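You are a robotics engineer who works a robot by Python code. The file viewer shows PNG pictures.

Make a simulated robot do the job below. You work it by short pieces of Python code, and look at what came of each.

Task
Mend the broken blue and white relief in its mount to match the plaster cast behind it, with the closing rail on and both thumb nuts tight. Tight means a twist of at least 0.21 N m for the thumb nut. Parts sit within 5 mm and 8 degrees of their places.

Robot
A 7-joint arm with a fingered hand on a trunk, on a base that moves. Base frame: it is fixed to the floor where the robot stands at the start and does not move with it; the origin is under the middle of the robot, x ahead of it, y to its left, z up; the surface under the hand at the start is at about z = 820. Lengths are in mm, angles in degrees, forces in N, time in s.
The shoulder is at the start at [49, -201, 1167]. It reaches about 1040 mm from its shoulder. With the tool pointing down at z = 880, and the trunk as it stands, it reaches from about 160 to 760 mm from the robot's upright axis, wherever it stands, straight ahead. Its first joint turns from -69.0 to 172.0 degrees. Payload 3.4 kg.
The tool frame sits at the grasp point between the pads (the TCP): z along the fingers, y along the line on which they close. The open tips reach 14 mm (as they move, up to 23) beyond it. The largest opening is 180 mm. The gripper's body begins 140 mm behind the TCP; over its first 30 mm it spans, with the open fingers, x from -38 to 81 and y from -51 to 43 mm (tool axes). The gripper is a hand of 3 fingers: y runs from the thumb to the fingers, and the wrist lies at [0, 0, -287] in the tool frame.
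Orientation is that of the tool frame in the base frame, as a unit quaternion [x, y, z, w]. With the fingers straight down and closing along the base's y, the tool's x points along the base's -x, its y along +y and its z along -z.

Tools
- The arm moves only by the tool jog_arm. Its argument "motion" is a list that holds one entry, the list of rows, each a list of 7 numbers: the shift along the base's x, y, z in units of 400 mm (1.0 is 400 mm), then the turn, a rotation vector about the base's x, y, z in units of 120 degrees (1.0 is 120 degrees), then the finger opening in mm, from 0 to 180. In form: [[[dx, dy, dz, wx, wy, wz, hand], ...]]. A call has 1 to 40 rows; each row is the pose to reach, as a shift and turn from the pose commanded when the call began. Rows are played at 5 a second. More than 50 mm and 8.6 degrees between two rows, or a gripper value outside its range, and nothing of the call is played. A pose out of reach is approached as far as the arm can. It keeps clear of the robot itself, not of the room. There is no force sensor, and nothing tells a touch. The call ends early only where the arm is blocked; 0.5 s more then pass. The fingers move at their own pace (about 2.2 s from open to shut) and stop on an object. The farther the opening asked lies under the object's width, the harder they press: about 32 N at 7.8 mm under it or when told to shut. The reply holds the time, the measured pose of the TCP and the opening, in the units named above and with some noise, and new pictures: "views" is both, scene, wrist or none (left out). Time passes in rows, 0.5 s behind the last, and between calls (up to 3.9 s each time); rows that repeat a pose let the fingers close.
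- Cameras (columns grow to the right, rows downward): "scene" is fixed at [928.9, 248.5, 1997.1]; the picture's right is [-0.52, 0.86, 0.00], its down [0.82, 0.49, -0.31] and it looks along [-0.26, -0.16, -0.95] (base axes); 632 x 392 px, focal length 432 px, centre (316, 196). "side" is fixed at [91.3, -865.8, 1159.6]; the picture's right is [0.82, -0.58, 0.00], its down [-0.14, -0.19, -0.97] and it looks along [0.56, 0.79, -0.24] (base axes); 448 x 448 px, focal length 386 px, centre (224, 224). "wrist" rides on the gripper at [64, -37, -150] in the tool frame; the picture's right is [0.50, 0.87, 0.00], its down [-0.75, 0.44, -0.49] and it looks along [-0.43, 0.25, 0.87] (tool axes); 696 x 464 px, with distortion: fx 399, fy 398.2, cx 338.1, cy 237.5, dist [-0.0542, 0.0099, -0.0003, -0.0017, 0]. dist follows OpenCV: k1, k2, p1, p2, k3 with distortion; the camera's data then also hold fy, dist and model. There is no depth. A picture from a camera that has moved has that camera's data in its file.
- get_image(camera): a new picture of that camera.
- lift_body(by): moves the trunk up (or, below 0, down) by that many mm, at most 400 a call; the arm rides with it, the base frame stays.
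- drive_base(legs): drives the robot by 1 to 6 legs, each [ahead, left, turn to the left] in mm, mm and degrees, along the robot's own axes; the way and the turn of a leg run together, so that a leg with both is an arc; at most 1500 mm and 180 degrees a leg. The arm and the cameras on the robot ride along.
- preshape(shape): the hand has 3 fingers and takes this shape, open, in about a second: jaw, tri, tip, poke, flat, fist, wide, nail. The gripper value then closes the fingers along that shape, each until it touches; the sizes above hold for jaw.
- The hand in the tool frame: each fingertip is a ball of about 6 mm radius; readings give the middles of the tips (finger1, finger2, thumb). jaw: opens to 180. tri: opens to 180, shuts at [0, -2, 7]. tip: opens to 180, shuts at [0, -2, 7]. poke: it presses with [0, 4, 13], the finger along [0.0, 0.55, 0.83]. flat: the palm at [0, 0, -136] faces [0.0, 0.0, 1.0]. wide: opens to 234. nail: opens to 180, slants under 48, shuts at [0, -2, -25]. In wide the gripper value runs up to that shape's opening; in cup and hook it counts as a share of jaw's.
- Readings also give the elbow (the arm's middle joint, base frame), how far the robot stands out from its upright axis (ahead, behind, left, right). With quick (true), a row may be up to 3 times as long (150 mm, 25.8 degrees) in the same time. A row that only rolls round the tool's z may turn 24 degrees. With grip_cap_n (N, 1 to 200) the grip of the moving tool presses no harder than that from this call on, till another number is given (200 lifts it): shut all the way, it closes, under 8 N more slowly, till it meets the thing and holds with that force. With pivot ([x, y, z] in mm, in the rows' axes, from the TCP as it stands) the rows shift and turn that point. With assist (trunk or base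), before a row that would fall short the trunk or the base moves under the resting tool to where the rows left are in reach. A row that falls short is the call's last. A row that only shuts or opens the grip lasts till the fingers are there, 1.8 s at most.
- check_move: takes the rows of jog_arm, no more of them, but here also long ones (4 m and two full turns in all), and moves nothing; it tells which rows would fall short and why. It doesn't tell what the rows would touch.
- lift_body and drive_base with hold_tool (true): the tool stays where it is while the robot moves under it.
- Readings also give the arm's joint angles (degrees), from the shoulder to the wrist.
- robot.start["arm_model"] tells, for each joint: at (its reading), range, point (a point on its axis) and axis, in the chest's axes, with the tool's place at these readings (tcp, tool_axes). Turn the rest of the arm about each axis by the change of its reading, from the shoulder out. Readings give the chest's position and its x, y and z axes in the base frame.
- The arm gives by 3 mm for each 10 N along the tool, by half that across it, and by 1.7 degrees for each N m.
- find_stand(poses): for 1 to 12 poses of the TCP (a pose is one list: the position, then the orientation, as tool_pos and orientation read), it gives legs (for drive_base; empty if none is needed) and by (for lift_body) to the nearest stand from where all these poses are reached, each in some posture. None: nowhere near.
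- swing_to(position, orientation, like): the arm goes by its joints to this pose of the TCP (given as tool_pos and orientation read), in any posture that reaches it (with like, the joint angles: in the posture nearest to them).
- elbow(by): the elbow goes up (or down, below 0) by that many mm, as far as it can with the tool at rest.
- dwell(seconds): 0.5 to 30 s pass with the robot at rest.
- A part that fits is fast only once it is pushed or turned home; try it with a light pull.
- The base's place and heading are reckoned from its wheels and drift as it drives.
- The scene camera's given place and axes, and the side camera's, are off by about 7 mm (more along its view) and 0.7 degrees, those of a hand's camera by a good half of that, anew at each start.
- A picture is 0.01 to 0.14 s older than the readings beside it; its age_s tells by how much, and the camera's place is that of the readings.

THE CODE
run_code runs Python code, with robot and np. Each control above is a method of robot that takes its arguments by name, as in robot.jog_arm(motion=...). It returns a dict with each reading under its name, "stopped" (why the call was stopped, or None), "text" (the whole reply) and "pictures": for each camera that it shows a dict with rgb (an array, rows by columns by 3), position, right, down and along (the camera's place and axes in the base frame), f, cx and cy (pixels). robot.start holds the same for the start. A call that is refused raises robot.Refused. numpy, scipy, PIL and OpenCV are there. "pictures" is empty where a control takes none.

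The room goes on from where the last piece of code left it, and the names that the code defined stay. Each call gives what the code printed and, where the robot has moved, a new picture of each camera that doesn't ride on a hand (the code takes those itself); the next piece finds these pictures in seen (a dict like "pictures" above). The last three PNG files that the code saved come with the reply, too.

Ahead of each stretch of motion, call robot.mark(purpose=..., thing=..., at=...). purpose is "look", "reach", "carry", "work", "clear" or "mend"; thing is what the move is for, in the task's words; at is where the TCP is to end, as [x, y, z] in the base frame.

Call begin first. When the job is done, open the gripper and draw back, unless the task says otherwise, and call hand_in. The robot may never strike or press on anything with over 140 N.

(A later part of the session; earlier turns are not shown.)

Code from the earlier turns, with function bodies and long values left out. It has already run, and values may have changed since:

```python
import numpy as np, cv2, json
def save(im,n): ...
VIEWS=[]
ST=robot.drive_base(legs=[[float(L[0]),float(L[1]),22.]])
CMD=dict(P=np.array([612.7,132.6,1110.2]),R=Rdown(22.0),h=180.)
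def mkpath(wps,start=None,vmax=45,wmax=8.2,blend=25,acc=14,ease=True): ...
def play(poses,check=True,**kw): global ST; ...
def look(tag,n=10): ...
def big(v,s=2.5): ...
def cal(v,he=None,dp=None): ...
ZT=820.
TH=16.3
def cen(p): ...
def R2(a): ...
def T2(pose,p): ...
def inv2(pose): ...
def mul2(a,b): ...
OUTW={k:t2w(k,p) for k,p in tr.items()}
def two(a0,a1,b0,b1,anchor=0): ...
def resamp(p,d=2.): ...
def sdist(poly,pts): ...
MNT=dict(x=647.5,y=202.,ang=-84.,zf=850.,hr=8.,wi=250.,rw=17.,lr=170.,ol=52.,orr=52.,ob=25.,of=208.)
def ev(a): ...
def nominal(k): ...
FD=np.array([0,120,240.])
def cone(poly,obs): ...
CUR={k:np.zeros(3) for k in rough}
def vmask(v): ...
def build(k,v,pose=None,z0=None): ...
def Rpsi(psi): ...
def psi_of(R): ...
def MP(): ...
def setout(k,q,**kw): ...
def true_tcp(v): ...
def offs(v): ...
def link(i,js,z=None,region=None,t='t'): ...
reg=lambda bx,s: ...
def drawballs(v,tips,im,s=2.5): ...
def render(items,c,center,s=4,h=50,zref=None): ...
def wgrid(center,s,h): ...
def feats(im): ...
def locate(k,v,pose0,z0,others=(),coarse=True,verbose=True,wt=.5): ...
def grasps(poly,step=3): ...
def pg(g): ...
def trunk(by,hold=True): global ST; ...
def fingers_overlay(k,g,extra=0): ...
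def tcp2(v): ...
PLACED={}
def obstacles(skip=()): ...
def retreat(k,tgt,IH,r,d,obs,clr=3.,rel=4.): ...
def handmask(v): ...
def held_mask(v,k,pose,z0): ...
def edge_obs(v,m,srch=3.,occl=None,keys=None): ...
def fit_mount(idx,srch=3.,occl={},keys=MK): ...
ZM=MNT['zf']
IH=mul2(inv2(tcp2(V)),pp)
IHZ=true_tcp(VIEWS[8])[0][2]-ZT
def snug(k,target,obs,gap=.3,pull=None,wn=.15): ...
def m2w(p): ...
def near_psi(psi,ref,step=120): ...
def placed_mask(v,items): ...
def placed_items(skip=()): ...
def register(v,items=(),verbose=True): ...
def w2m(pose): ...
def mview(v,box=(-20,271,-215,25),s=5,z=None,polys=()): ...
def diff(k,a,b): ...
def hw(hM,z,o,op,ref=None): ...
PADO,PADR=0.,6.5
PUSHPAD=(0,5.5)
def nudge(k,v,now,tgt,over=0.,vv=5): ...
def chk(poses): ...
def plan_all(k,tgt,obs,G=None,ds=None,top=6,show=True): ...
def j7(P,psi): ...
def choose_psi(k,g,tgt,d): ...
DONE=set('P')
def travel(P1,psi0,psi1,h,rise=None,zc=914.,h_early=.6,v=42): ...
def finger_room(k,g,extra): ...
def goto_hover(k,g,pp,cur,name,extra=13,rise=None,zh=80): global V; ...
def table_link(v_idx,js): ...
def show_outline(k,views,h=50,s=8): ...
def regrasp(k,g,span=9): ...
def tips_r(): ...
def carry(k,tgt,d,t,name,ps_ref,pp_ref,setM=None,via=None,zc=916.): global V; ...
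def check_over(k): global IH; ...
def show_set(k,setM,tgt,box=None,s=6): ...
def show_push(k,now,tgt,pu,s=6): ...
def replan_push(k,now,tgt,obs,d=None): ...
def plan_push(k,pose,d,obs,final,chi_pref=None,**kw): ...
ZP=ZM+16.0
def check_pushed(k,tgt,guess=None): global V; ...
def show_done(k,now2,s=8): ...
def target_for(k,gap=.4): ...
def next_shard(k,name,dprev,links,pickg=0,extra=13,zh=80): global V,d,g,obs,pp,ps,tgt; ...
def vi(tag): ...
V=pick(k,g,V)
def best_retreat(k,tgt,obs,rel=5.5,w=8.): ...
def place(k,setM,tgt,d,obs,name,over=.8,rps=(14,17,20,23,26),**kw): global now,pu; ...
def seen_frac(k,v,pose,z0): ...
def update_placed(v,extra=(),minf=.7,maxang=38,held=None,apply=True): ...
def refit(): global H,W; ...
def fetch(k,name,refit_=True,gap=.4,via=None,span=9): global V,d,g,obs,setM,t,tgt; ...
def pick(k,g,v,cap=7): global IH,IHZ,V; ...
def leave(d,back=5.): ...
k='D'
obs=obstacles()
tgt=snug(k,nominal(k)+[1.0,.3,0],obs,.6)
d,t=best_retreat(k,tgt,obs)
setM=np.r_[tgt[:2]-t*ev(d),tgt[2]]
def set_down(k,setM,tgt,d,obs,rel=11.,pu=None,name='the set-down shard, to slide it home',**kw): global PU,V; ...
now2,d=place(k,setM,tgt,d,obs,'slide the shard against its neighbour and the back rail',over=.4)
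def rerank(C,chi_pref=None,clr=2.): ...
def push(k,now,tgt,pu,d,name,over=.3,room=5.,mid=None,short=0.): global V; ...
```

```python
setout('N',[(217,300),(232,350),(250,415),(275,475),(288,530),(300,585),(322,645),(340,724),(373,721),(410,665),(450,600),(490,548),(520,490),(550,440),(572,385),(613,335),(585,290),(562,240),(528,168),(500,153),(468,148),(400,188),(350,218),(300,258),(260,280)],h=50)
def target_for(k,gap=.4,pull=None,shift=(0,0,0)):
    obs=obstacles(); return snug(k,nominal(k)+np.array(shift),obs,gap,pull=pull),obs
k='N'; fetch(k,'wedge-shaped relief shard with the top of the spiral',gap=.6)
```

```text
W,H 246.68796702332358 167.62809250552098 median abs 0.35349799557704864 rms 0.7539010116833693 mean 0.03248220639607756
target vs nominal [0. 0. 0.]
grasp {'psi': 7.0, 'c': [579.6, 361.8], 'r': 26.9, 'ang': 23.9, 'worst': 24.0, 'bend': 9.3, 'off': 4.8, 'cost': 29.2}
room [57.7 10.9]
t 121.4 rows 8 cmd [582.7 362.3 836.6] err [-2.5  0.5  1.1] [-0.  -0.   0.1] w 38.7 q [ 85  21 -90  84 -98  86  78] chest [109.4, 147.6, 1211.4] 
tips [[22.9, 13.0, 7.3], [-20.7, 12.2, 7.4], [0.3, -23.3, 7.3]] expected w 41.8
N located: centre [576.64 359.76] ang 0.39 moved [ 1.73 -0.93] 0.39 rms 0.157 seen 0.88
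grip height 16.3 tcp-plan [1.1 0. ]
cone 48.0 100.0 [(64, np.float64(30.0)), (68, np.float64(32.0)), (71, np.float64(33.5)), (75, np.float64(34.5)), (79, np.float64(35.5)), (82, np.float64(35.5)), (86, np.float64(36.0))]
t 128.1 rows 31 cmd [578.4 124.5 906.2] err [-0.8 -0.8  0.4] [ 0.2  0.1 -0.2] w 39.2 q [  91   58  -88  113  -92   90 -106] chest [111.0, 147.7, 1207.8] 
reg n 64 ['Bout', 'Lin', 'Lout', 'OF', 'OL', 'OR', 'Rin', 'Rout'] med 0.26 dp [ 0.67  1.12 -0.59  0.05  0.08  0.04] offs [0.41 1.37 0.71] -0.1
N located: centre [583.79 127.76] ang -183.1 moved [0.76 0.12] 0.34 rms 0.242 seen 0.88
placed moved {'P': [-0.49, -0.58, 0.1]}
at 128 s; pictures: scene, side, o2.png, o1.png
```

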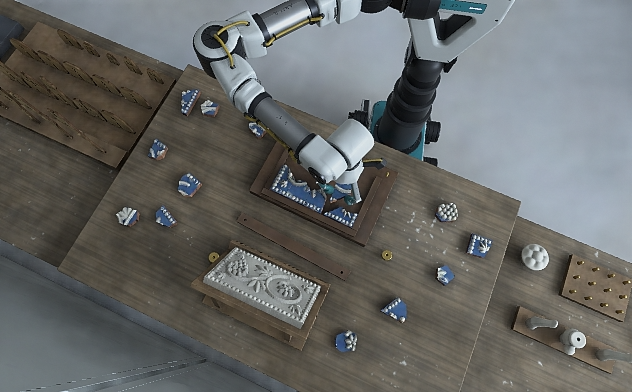

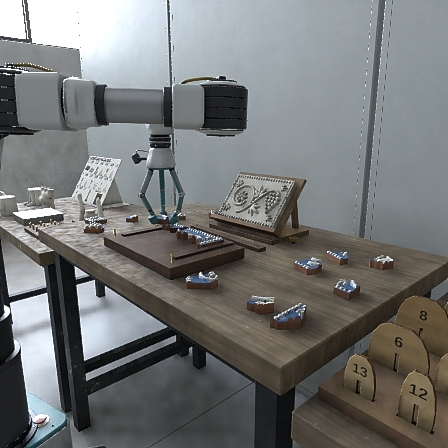

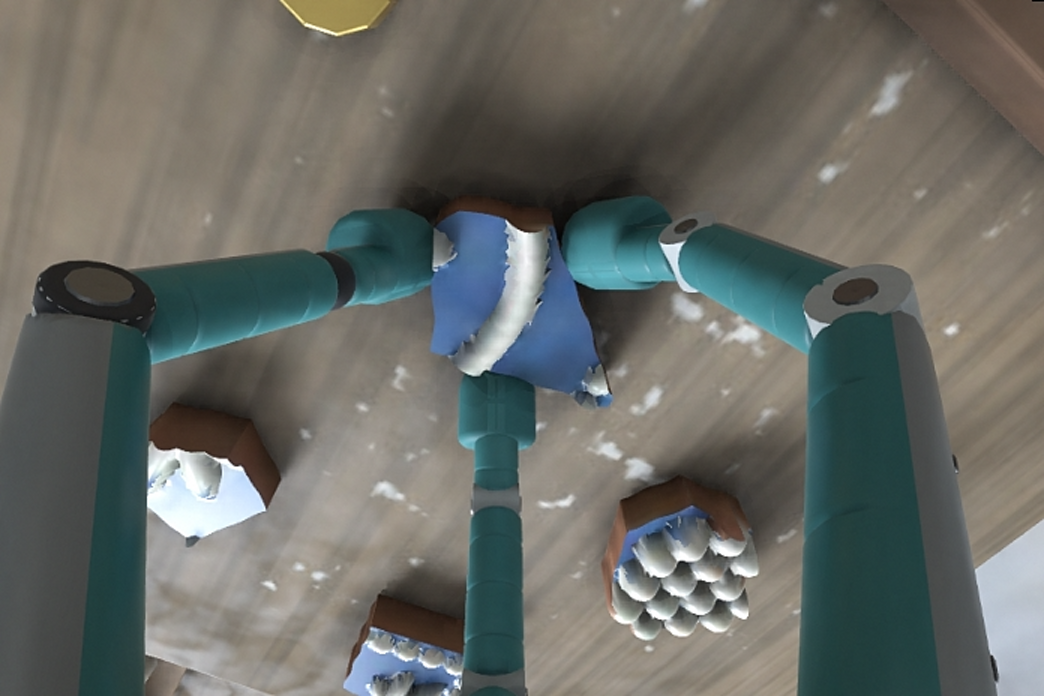

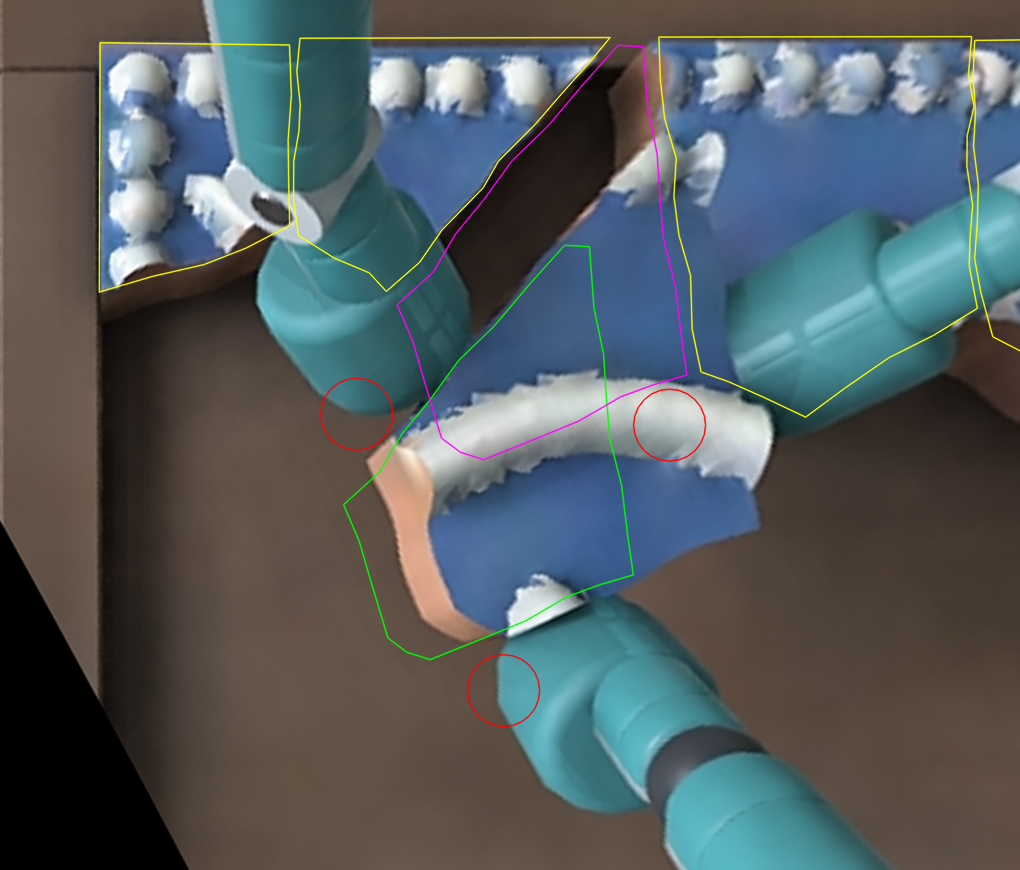

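```python
rows_=[]
for j,tags in (('P',['E_push','D_over','D_set','D_push','N_over']),('E',['D_over','D_set','D_push','N_over']),('J',['D_push','N_over']),('D',['D_push','N_over']),('L',['J_push','N_over'])):
    for tg in tags:
        v=dict(VIEWS[vi(tg)])
        if tg.endswith('over'): v['mask']=vmask(v)|(placed_mask(v,[('N',mul2(tcp2(v),IH),true_tcp(v)[0][2]-IHZ)]) if tg[0]=='N' else 0)
        p=mul2(MP(),PLACED[j]); f,a=seen_frac(j,v,p,ZM)
        if f<.4: continue
        q=w2m(locate(j,v,p,ZM,others=[it for it in placed_items([j]) if not(it[0]=='D' and tg in('E_push','D_over','D_set'))],coarse=False,verbose=False)); c=cal(v)['position']; cm=T2(inv2(MP()),c[:2]); ctr=T2(q,cen(OUTW[j])); tn=(ctr-cm)/(c[2]-ZM-TH)
        print(j,tg,round(f,2),'pos',ctr.round(2),round(q[2],1),'tan',tn.round(2)); rows_.append((j,ctr,tn,f))
ks=sorted(set(r[0] for r in rows_)); A=[];b=[]
for j,ctr,tn,f in rows_:
    for a in(0,1):
        r=np.zeros(2*len(ks)+1); r[2*ks.index(j)+a]=1; r[-1]=tn[a]; A.append(r*f); b.append(ctr[a]*f)
x,*_=np.linalg.lstsq(np.array(A),np.array(b),rcond=None); print('dz',x[-1],dict(zip(ks,x[:-1].reshape(-1,2).round(2).tolist())),np.std(np.array(A)@x-b))
```

```text
P E_push 1.0 pos [ 15.58 -18.7 ] -250.7 tan [-0.83 -0.03]
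P D_over 1.0 pos [ 15.54 -18.84] -250.7 tan [-0.8  -0.09]
P D_set 0.99 pos [ 15.74 -19.23] -250.3 tan [-0.61  0.06]
P N_over 0.74 pos [ 15.43 -19.65] -250.5 tan [0.06 0.47]
E D_over 0.7 pos [ 51.82 -16.81] -16.7 tan [-0.61 -0.07]
E D_set 0.99 pos [ 51.86 -17.46] -16.6 tan [-0.42  0.07]
E D_push 0.62 pos [ 52.27 -16.55] -16.7 tan [-0.58 -0.11]
E N_over 0.53 pos [ 51.54 -17.91] -16.6 tan [0.25 0.48]
J D_push 0.7 pos [175.29 -27.61] 13.9 tan [ 0.24 -0.18]
J N_over 0.58 pos [173.11 -28.73] 13.4 tan [0.89 0.42]
D D_push 0.95 pos [120.38 -27.3 ] 169.5 tan [-0.13 -0.18]
L N_over 0.87 pos [226.88 -38.96] 14.8 tan [1.18 0.37]
dz -1.0769804473281006 {'D': [120.24, -27.49], 'E': [51.45, -17.14], 'J': [174.96, -28.0], 'L': [228.15, -38.57], 'P': [14.92, -18.98]} 0.2233410436865483
at 128 s; pictures: none, as the robot has not moved
```

```python
ZM=850.6; ZP=ZM+16.5
def setc(j,c,a=None):
    a=PLACED[j][2] if a is None else a; PLACED[j]=np.r_[np.array(c)-R2(a)@cen(OUTW[j]),a]
for j,c in zip(ks,x[:-1].reshape(-1,2)): setc(j,c)
setc('J',T2(PLACED['J'],cen(OUTW['J'])),13.7)
for j in PLACED: q=T2(PLACED[j],OUTW[j]); print(j,'left',q[:,0].min().round(1),'right',q[:,0].max().round(1),'top',q[:,1].max().round(1),'vs nominal',diff(j,PLACED[j],nominal(j)))
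tgt,obs=target_for(k,.6); print(diff(k,tgt,nominal(k)))
d=71; t=retreat(k,tgt,IH,tips_r(),d,obs,rel=5.5)+1; print(t); setM=np.r_[tgt[:2]-t*ev(d),tgt[2]]
now2,d=place(k,setM,tgt,d,obs,'slide the wedge shard into the back row',over=.5)
update_placed(V,extra=[(k,mul2(MP(),now2),ZM)])
```

```text
P left -0.2 right 31.8 top -0.4 vs nominal [-1.98  0.37  0.25]
L left 198.3 right 251.0 top -0.7 vs nominal [1.94 0.31 0.43]
J left 145.9 right 207.8 top -0.2 vs nominal [2.22 0.6  0.27]
E left 31.5 right 84.3 top -0.9 vs nominal [-1.83  0.32 -0.67]
D left 93.5 right 146.6 top 0.2 vs nominal [ 1.72  1.01 -0.38]
[0. 0. 0.]
34.5
push {'hc': [51.6, -104.4], 'chi': 71, 'rp': 23, 'worst': 7.3, 'inc': 54.5, 'bend': 0, 'lat': [17.9, -13.2], 'cl': 4.699999809265137, 'cost': -3.4}
t 130.4 rows 7 cmd [576.5 125.8 865.8] err [-2.8  1.1  2.6] [ 0.2 -0.1  0. ] w 50.5 q [  88   57  -91  113  -96   86 -105] chest [108.6, 146.6, 1211.0] 
t 132.3 rows 7 cmd [543.2 139.6 903.9] err [-1.3  0.3  1.3] [0.3 0.1 0. ] w 35.4 q [ 90  55 -88 118 -92  90 -82] chest [108.5, 146.7, 1211.0] 
tips r [23.9 22.3 22.5]
reg n 96 ['Bout', 'Lin', 'Lout', 'OB1', 'OB2', 'OF', 'OR', 'Rend', 'Rin', 'Rout'] med 0.1 dp [ 1.9   1.26  0.65  0.06 -0.08 -0.05] offs [-0.29  1.41  1.61] 0.07
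N located: centre [581.16 128.65] ang -183.54 moved [-0.75 -0.39] -0.19 rms 0.118 seen 0.77
vs plan [ 0.32 -0.78 -0.19] seen 0.82
to go [10.91 33.4   0.19]
d 71.9 {'hc': [52.4, -105.4], 'chi': 72.0, 'rp': 23, 'worst': 5.8, 'inc': 55.0, 'bend': 0, 'lat': [17.9, -13.3], 'cl': 5.300000190734863, 'cost': -6.2}
start back 62 9.5 room 5.1
t 135.0 rows 11 cmd [583.6 129.2 865.5] err [-2.5 -0.5  1.6] [0.  0.  0.1] w 35.5 q [ 87  56 -90 111 -96  86 -90] chest [108.3, 146.7, 1214.4] 
reg n 44 ['Bout', 'Lin', 'Lout', 'OF', 'Rend', 'Rin', 'Rout'] med 0.18 dp [ 1.93 -0.54  0.18  0.17 -0.07  0.15] offs [-0.68  0.88  1.73] 0.12
N located: centre [614.79 120.12] ang -183.86 moved [-0.62 -0.69] -0.51 rms 0.087 seen 0.86
to go [-0.63  0.68  0.51] gap 1.33 tips r [23.7 22.3 22.5]
placed moved {'P': [0.95, -0.28, 0.25]}
at 135 s; pictures: scene, side, o2.png, o1.png
```

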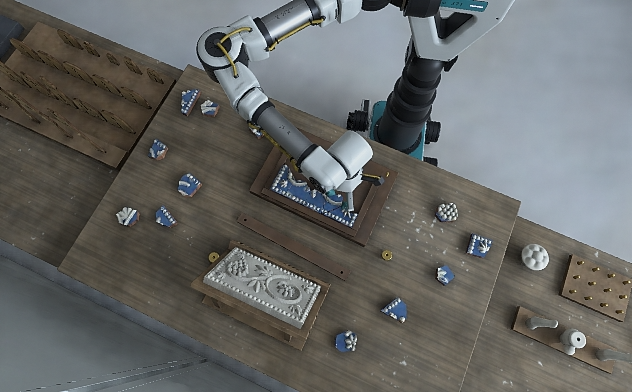

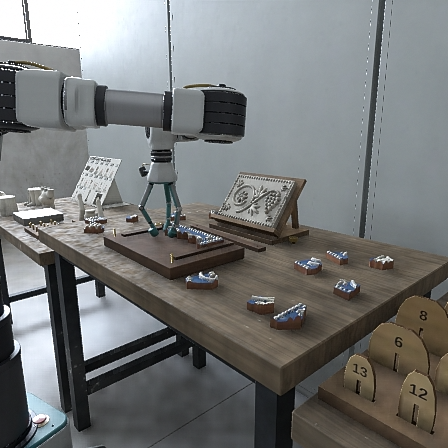

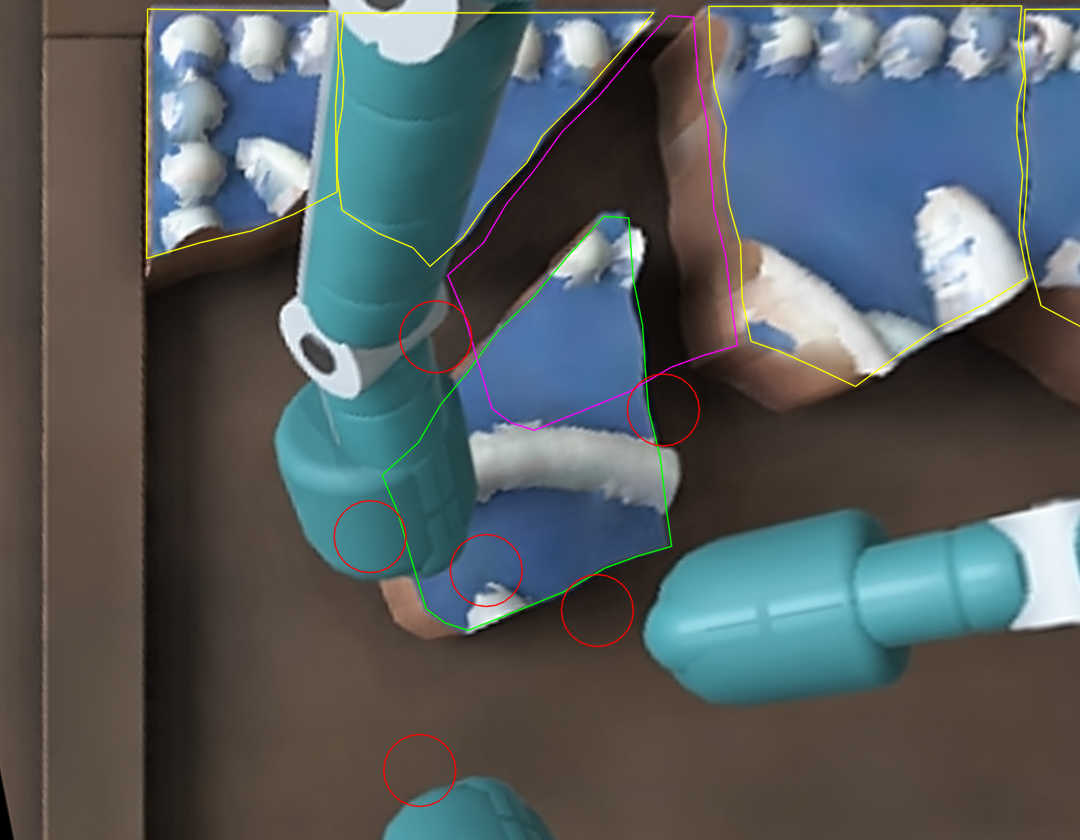

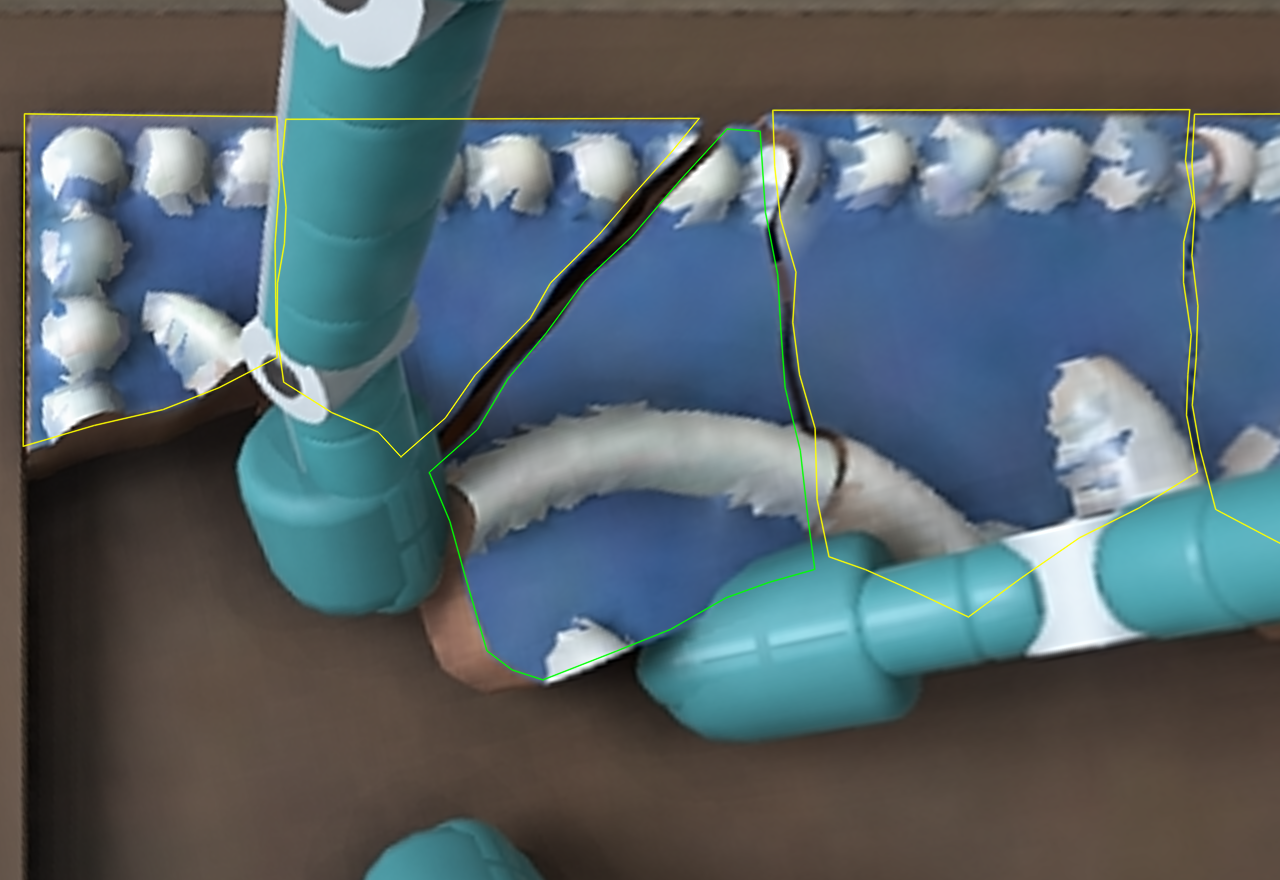

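```python
PLACED['N']=now2; DONE.add('N'); PLACED['P']=PLACED['P']+[-.5,0,0]
def two_leg(k,tgt,IHg,r,obs,rel=5.,clr=3.,d1s=None,d2s=None,minclr=.12):
    t2=mul2(tgt,inv2(IHg)); S=resamp(T2(tgt,OUTW[k]),1.); f=t2[:2]+(r+rel)*ev(t2[2]+FD); out=[]; base=min(obs(S).min(),.3)
    for d1 in d1s:
        for t1 in np.arange(6,45,3.):
            if min(obs(S-s*ev(d1)).min()-base-minclr*min(s,14) for s in np.linspace(4,t1,5))<0: break
            for d2 in d2s:
                for t2_ in np.arange(0,40,1.):
                    sh=-t1*ev(d1)-t2_*ev(d2); m=obs(S+sh).min()
                    if m<min(2.2,minclr*min(t1,14)): break
                    if m>=clr and obs(f+sh).min()>=PADR+clr: out.append((t1+t2_+.12*abs(d2-d1),d1,t1,d2,t2_)); break
    return sorted(out)
k='F'; tgt,obs=target_for(k,.6); print(diff(k,tgt,nominal(k)))
dd,sc=cone(T2(tgt,OUTW[k]),obs); print(dd[sc>0][[0,-1]],dd[sc.argmax()],sc.max())
G=grasps(OUTW[k],2)
for g in G[:12]:
    r=two_leg(k,tgt,inv2(np.r_[g['c'],g['psi']]),g['r']-1.5,obs,d1s=(98,101),d2s=(100,115,130,145)); print(pg(g),r[:1])
save(mview(V,(-20,140,-130,20),6,polys=[(T2(p,OUTW[j]),(255,255,0)) for j,p in PLACED.items()]+[(T2(tgt,OUTW[k]),(255,0,255))]+[(T2(tgt,p_),(255,0,0)) for p_,_ in fingers_overlay(k,G[0])]),'o1.png')
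```

```text
[-0.63 -0.63  0.12]
[ 89. 112.] 100.0 0.2098203182220459
{'psi': 48.0, 'c': [729.2, -401.9], 'r': 27.2, 'ang': 11.0, 'worst': 11.0, 'bend': 15.1, 'off': 4.0, 'cost': 16.5} [(np.float64(54.68), 101, np.float64(15.0), 115, np.float64(38.0))]
{'psi': 50.0, 'c': [729.2, -402.0], 'r': 27.1, 'ang': 9.0, 'worst': 15.4, 'bend': 17.3, 'off': 4.0, 'cost': 18.0} [(np.float64(54.68), 101, np.float64(15.0), 115, np.float64(38.0))]
{'psi': 46.0, 'c': [729.2, -401.8], 'r': 27.3, 'ang': 13.0, 'worst': 13.0, 'bend': 16.8, 'off': 4.1, 'cost': 18.8} [(np.float64(53.68), 101, np.float64(18.0), 115, np.float64(34.0))]
{'psi': 52.0, 'c': [729.4, -402.1], 'r': 27.0, 'ang': 7.0, 'worst': 18.6, 'bend': 20.4, 'off': 3.8, 'cost': 18.9} [(np.float64(54.68), 101, np.float64(18.0), 115, np.float64(35.0))]
{'psi': 44.0, 'c': [729.2, -401.7], 'r': 27.4, 'ang': 13.1, 'worst': 15.0, 'bend': 16.8, 'off': 4.2, 'cost': 20.0} [(np.float64(53.68), 101, np.float64(15.0), 115, np.float64(37.0))]
{'psi': 42.0, 'c': [729.1, -401.6], 'r': 27.6, 'ang': 15.1, 'worst': 17.0, 'bend': 17.0, 'off': 4.4, 'cost': 22.1} [(np.float64(53.68), 101, np.float64(15.0), 115, np.float64(37.0))]
{'psi': 54.0, 'c': [729.4, -402.3], 'r': 26.9, 'ang': 5.0, 'worst': 27.3, 'bend': 26.9, 'off': 3.6, 'cost': 23.1} [(np.float64(54.68), 101, np.float64(18.0), 115, np.float64(35.0))]
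{'psi': 56.0, 'c': [729.3, -402.3], 'r': 27.0, 'ang': 6.0, 'worst': 35.9, 'bend': 33.3, 'off': 3.6, 'cost': 28.9} [(np.float64(54.68), 101, np.float64(18.0), 115, np.float64(35.0))]
{'psi': 72.0, 'c': [729.0, -403.8], 'r': 27.5, 'ang': 22.0, 'worst': 28.7, 'bend': 41.3, 'off': 2.7, 'cost': 33.8} [(np.float64(47.04), 98, np.float64(6.0), 115, np.float64(39.0))]
{'psi': 70.0, 'c': [729.1, -403.4], 'r': 27.4, 'ang': 21.9, 'worst': 30.3, 'bend': 41.3, 'off': 2.9, 'cost': 34.6} [(np.float64(49.68), 101, np.float64(12.0), 115, np.float64(36.0))]
{'psi': 58.0, 'c': [729.3, -402.4], 'r': 27.0, 'ang': 12.6, 'worst': 42.3, 'bend': 41.3, 'off': 3.6, 'cost': 36.5} [(np.float64(54.68), 101, np.float64(18.0), 115, np.float64(35.0))]
{'psi': 40.0, 'c': [729.0, -401.5], 'r': 27.8, 'ang': 17.1, 'worst': 33.5, 'bend': 50.6, 'off': 4.5, 'cost': 36.5} [(np.float64(52.68), 101, np.float64(18.0), 115, np.float64(33.0))]
at 135 s; pictures: o1.png
```

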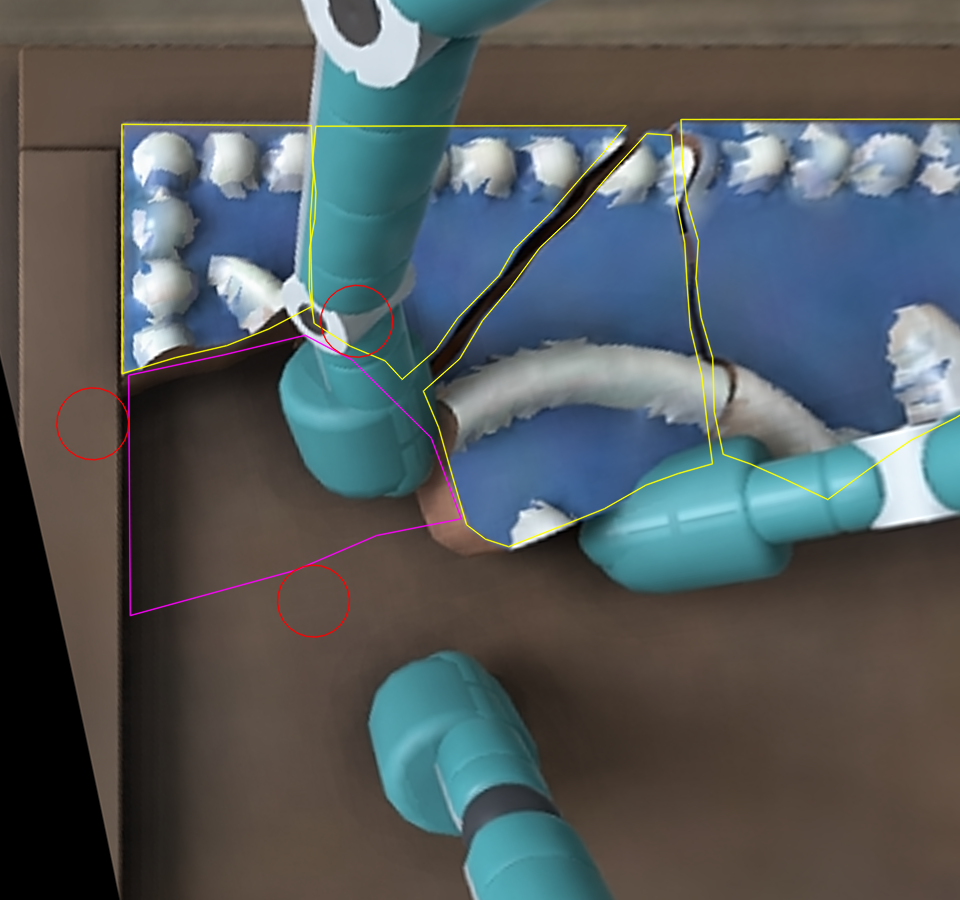

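```python
dprev=d; g=G[0]; d=110; pp,ps,cur=choose_psi(k,g,tgt,d)
V=goto_hover(k,g,pp,cur,'relief shard for the left side, under the corner',rise=leave(dprev)); table_link(len(VIEWS)-1,(0,vi('D_hover'))); locate(k,V,CUR[k],ZT)
save(show_outline(k,[V,VIEWS[0]],h=42),'o1.png'); save(big(V,2),'o2.png')
```

```text
yaw options [(np.float64(241.0), np.float64(168.0), np.float64(86.0), np.float64(287.0))] j7=0 at 109 197
room [73.7 12.8]
t 139.7 rows 21 cmd [ 730.4 -402.3  900. ] err [-3.3 -0.8 -0.1] [ 0.   0.4 -0.1] w 67.3 q [ 79  90 -79  60 -89  88 -57] chest [109.3, 142.8, 1209.6] 
tips r [40.5 40.2 40.3]
table matches 45 dp [0.6  0.72 0.14 0.09 0.11 0.09] offs [-1.49  0.78  0.26]
F located: centre [ 731.79 -404.5 ] ang 0.48 moved [0.61 0.92] 0.48 rms 0.248 seen 1.0
at 140 s; pictures: scene, side, o1.png, o2.png
```

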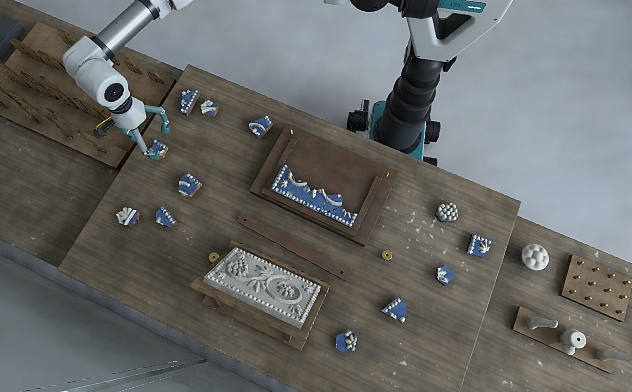

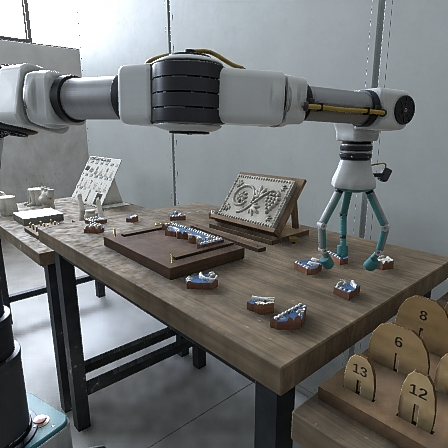

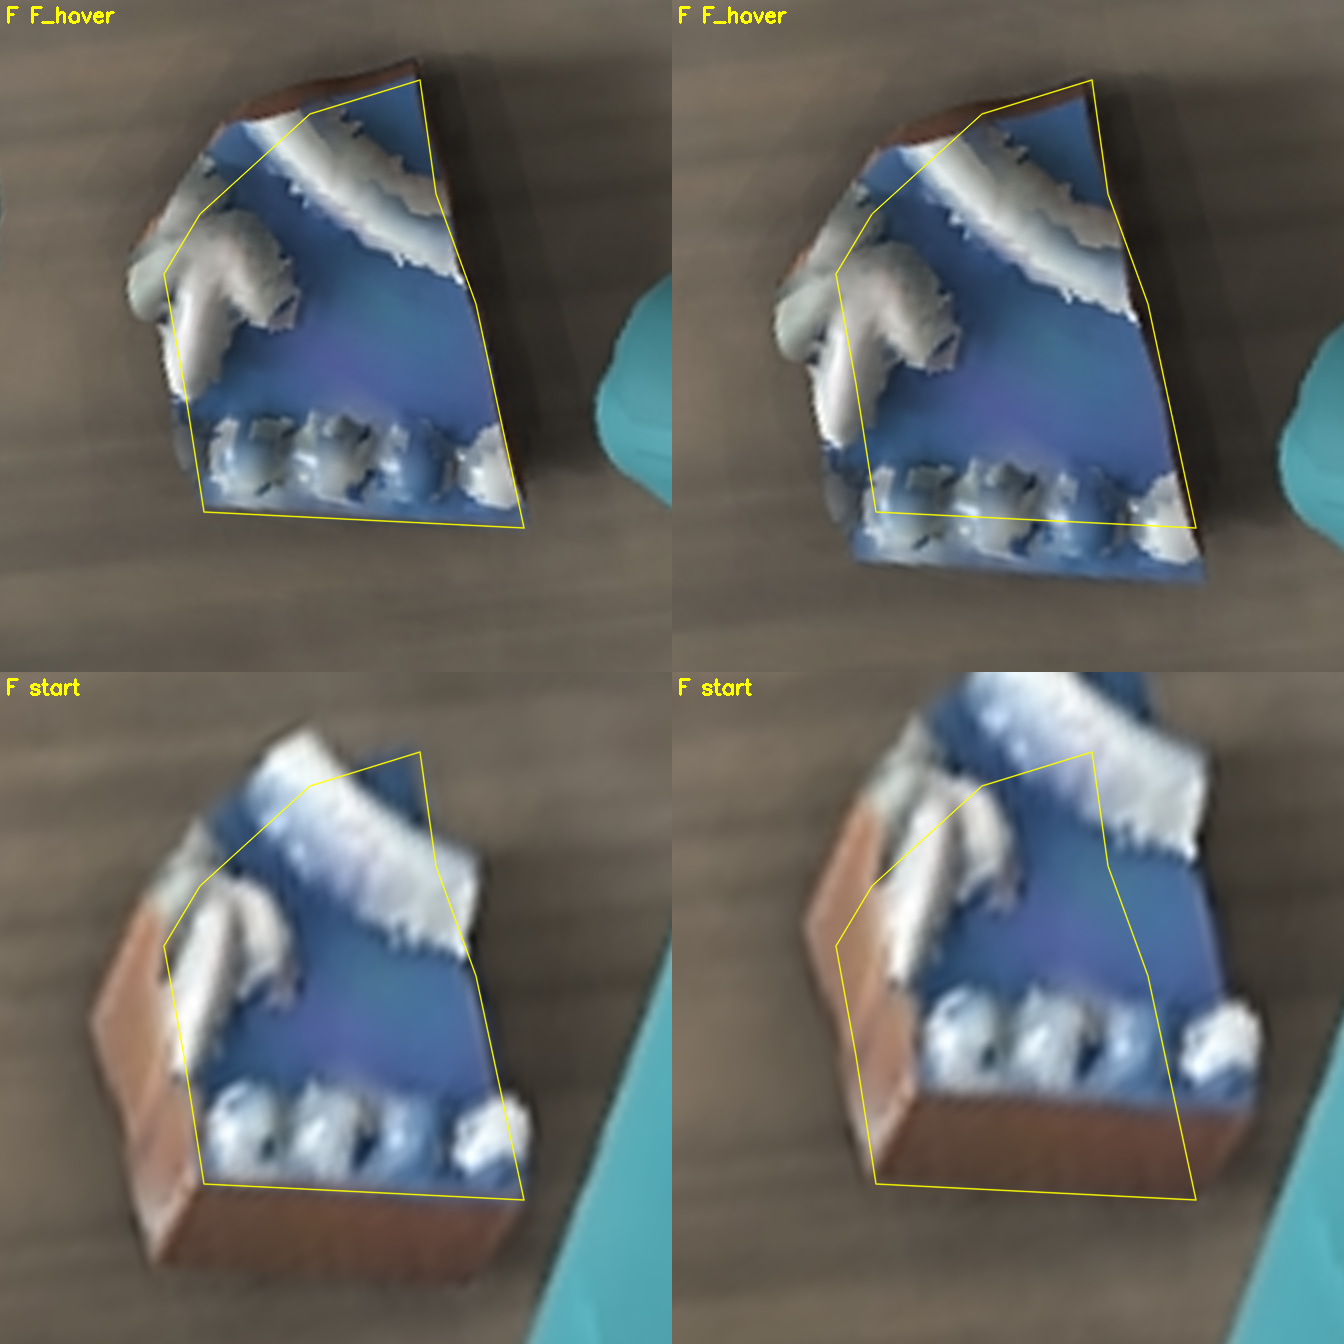

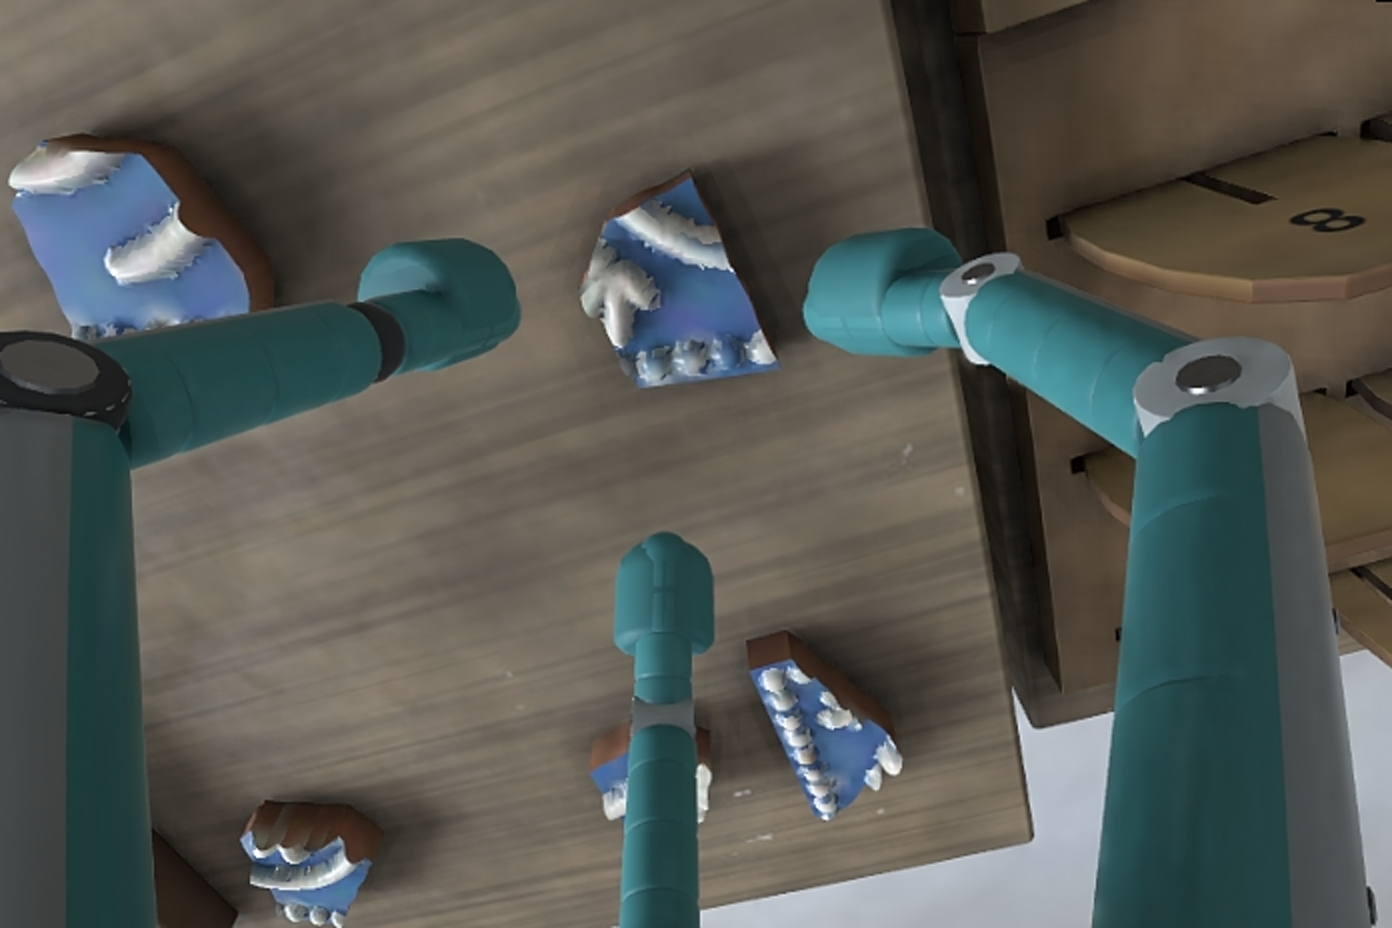

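```python
setout('F',[(195,508),(522,526),(503,440),(487,365),(465,290),(452,220),(440,170),(425,115),(414,77),(360,96),(310,106),(270,112),(223,127),(195,175),(165,220),(136,260),(152,310),(170,375),(178,430)],h=42)
build(k,V); refit(); tgt,obs=target_for(k,.6); print('target vs nominal',diff(k,tgt,nominal(k)))
g=regrasp(k,g,12); room=finger_room(k,g,CMD['h']/2+6-g['r']); print(room); assert min(room)>6
V=pick(k,g,V); save(big(V,1.5),'o2.png'); assert abs(tips_r()-g['r']+1.7)<2.5
dd,sc=cone(T2(tgt,OUTW[k]),obs); print(dd[sc>0][[0,-1]],dd[sc.argmax()],sc.max())
r=two_leg(k,tgt,IH,tips_r(),obs,rel=5.5,d1s=(96,99,102),d2s=(105,110,115,120,130),minclr=.13); print(r[:4])
_,d1,t1,d2,t2_=r[0]; mid=np.r_[tgt[:2]-t1*ev(d1),tgt[2]]; setM=np.r_[mid[:2]-t2_*ev(d2),tgt[2]]
carry(k,tgt,d2,0,'relief shard for the left side, under the corner',ps,pp,setM=setM); check_over(k)
update_placed(V,held=(k,mul2(tcp2(V),IH),true_tcp(V)[0][2]-IHZ)); save(show_set(k,setM,tgt),'o1.png')
```

```text
W,H 246.65937973040036 168.1606692024753 median abs 0.30738903541862816 rms 0.7094720810818508 mean 0.013266562218831194
target vs nominal [-0.23 -1.33 -1.2 ]
grasp {'psi': 49.0, 'c': [730.8, -400.2], 'r': 28.1, 'ang': 8.5, 'worst': 8.5, 'bend': 5.4, 'off': 4.2, 'cost': 12.6}
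(np.float64(71.36656139309751), np.float64(11.868661698434778))
t 143.6 rows 8 cmd [ 732.3 -401.   838.1] err [-2.1  0.2  1.8] [0.2 0.2 0. ] w 41.0 q [ 73  89 -83  58 -84  79 -59] chest [109.6, 142.7, 1209.6] 
tips [[23.3, 14.0, 7.8], [-22.9, 13.6, 6.5], [0.2, -26.4, 7.2]] expected w 44.2
F located: centre [ 730.74 -404.21] ang 0.22 moved [-1.8  -0.25] 0.22 rms 0.11 seen 0.87
grip height 17.3 tcp-plan [-0.8  0.2]
[ 89. 109.] 99.0 0.1887062668800354
[(np.float64(55.56), 102, np.float64(24.0), 115, np.float64(30.0)), (np.float64(55.56), 102, np.float64(27.0), 115, np.float64(27.0)), (np.float64(55.92), 99, np.float64(21.0), 115, np.float64(33.0)), (np.float64(56.28), 96, np.float64(18.0), 115, np.float64(36.0))]
t 148.8 rows 20 cmd [548.6 148.3 906.4] err [-0.7  3.1  2.1] [ 0.2  0.4 -0.2] w 40.9 q [ 83  53 -78 116 -94  96 117] chest [109.0, 146.5, 1209.0] 
reg n 51 ['Bout', 'Lend', 'Lin', 'Lout', 'OB1', 'OF', 'OL'] med 0.11 dp [ 0.12  0.93 -0.19  0.07  0.   -0.06] offs [-1.58  2.56  2.68] -0.16
F located: centre [543.3 149.5] ang -82.85 moved [ 0.33 -0.01] -0.39 rms 0.118 seen 0.87
placed moved {'P': [-0.12, 0.48, -0.27], 'N': [-0.38, 0.26, 0.59]}
at 149 s; pictures: scene, side, o2.png, o1.png
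```

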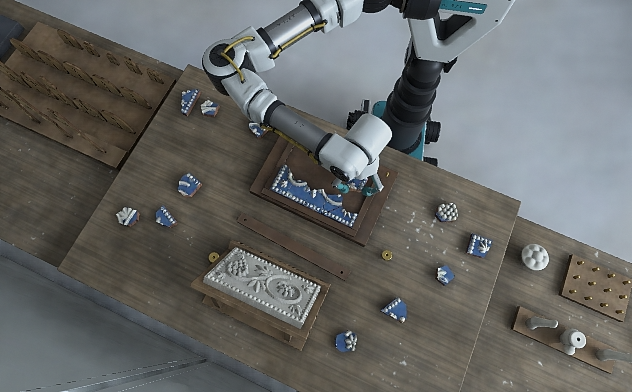

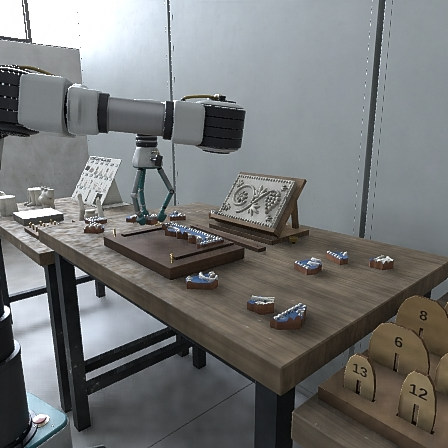

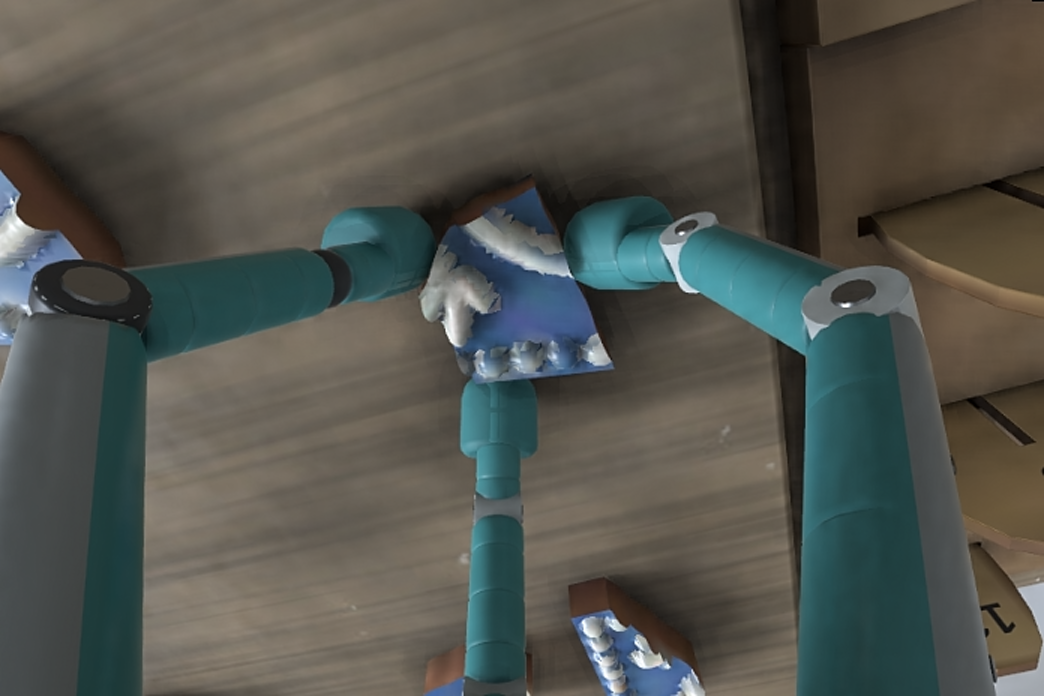

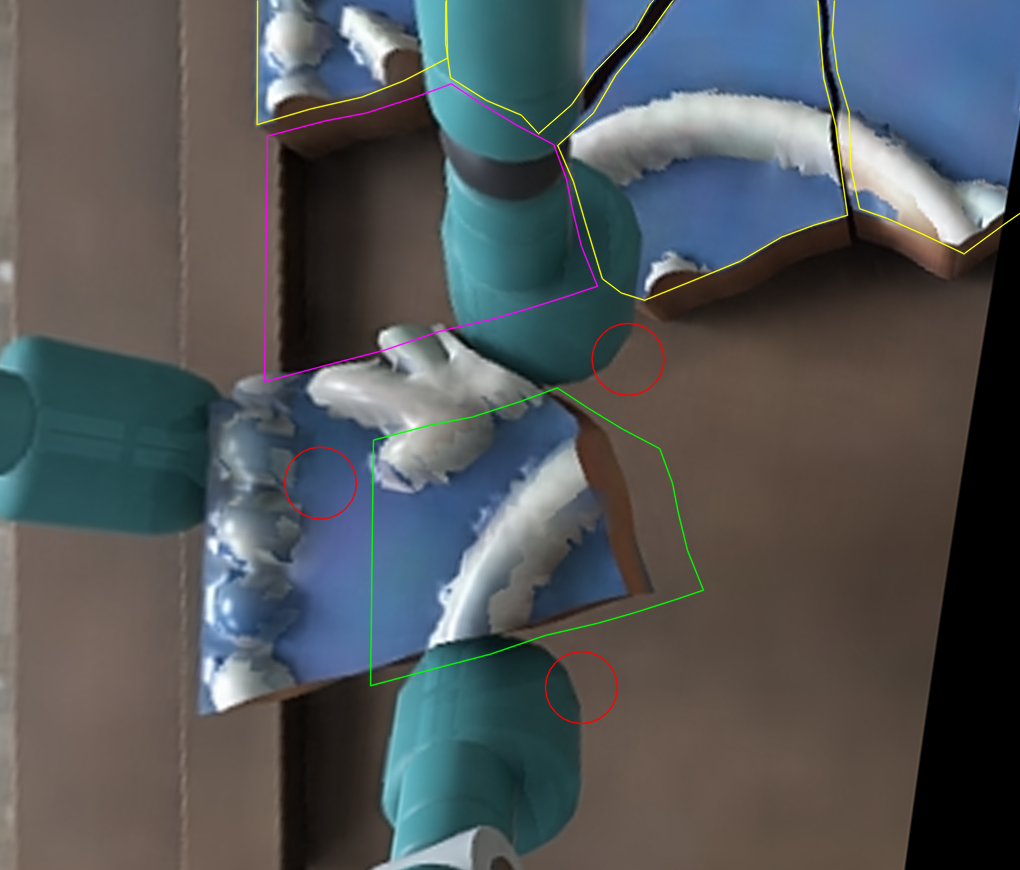

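```python
obs=obstacles(); p_=OUTW['F']; nomF=nominal('F'); q=T2(nomF,p_); ii=np.argsort(q[:,0])[:2]; ii=ii[np.argsort(-q[ii,1])]
tgt=two(p_[ii[0]],p_[ii[1]],(.9,q[ii[0],1]+.2),(.9,-200)); print(diff(k,tgt,nomF),obs(resamp(T2(tgt,p_),1.)).min())
d1,t1=100,22; mid=np.r_[tgt[:2]-t1*ev(d1),tgt[2]]; dv=diff(k,mid,setM); d2=np.degrees(np.arctan2(dv[1],dv[0])); print(d2,[round(float(obs(resamp(T2(np.r_[setM[:2]+s*(mid[:2]-setM[:2]),tgt[2]],p_),1.)).min()),1) for s in np.linspace(0,1,6)])
now=set_down(k,setM,tgt,108,obs,rps=(17,20,23))
pu,_=replan_push(k,now,tgt,obs,d=108); save(show_push(k,now,tgt,pu),'o2.png')
assert np.abs(diff(k,now,setM)).max()<3 and pu['cost']<20
now2=push(k,now,tgt,pu,112,'slide the shard up the left rail into its slot',over=0,mid=mid,short=10); save(show_done(k,now2),'o1.png')
```

```text
[-0.99 -0.03 -0.54] -0.5070544
115.7423522122485 [9.5, 7.9, 6.1, 3.9, 2.6, 4.1]
push {'hc': [63.2, -140.2], 'chi': 108, 'rp': 23, 'worst': 9.6, 'inc': 28.8, 'bend': 81.3, 'lat': [10.2, -26.8], 'cl': -5.400000095367432, 'cost': 96.8}
t 151.0 rows 7 cmd [548.7 146.2 864.9] err [-1.4 -1.   1.7] [-0.2  0.1 -0.2] w 52.1 q [ 79  54 -80 116 -99  92 116] chest [108.9, 146.4, 1209.0] 
t 152.8 rows 6 cmd [511.  119.9 901.9] err [-1.2  0.1  0.7] [ 0.1 -0.1 -0.1] w 32.1 q [ 80  58 -78 125 -95  95 124] chest [109.1, 146.6, 1210.2] 
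tips r [16.9 19.4 21.3]
reg n 53 ['Lend', 'Lin', 'Lout', 'OB1', 'OF', 'OL'] med 0.08 dp [-0.87  0.72 -0.    0.03  0.07  0.06] offs [-1.39  0.77  0.84] -0.09
F located: centre [544.78 146.28] ang -83.58 moved [ 1.43 -1.06] -1.29 rms 0.145 seen 0.58
vs plan [ 1.19  1.33 -1.29] seen 0.65
to go [-19.62  50.64   1.95]
d 108 {'hc': [50.5, -143.1], 'chi': 104.0, 'rp': 23, 'worst': 4.0, 'inc': 5.3, 'bend': 0, 'lat': [23.6, -15.8], 'cl': 3.200000047683716, 'cost': -18.7}
start back 112 6.0 room 5.3
t 155.8 rows 12 cmd [551.6 156.8 866.3] err [-1.9 -0.2  1.1] [ 0.1  0.2 -0.2] w 33.0 q [ 80  52 -81 115 -98  92 123] chest [110.8, 147.2, 1206.3] 
reg n 45 ['Bout', 'Lend', 'Lin', 'Lout', 'OB1', 'OF', 'OL'] med 0.16 dp [ 0.04  1.2  -0.48  0.02  0.01  0.  ] offs [-2.21  0.86  2.19] -0.14
F located: centre [587.6  167.55] ang -83.83 moved [-5.82 -2.88] -2.19 rms 0.146 seen 0.7
to go [-2.34  6.06  2.19] gap 0.74 tips r [23.1 23.9 23.3]
at 156 s; pictures: scene, side, o2.png, o1.png
```

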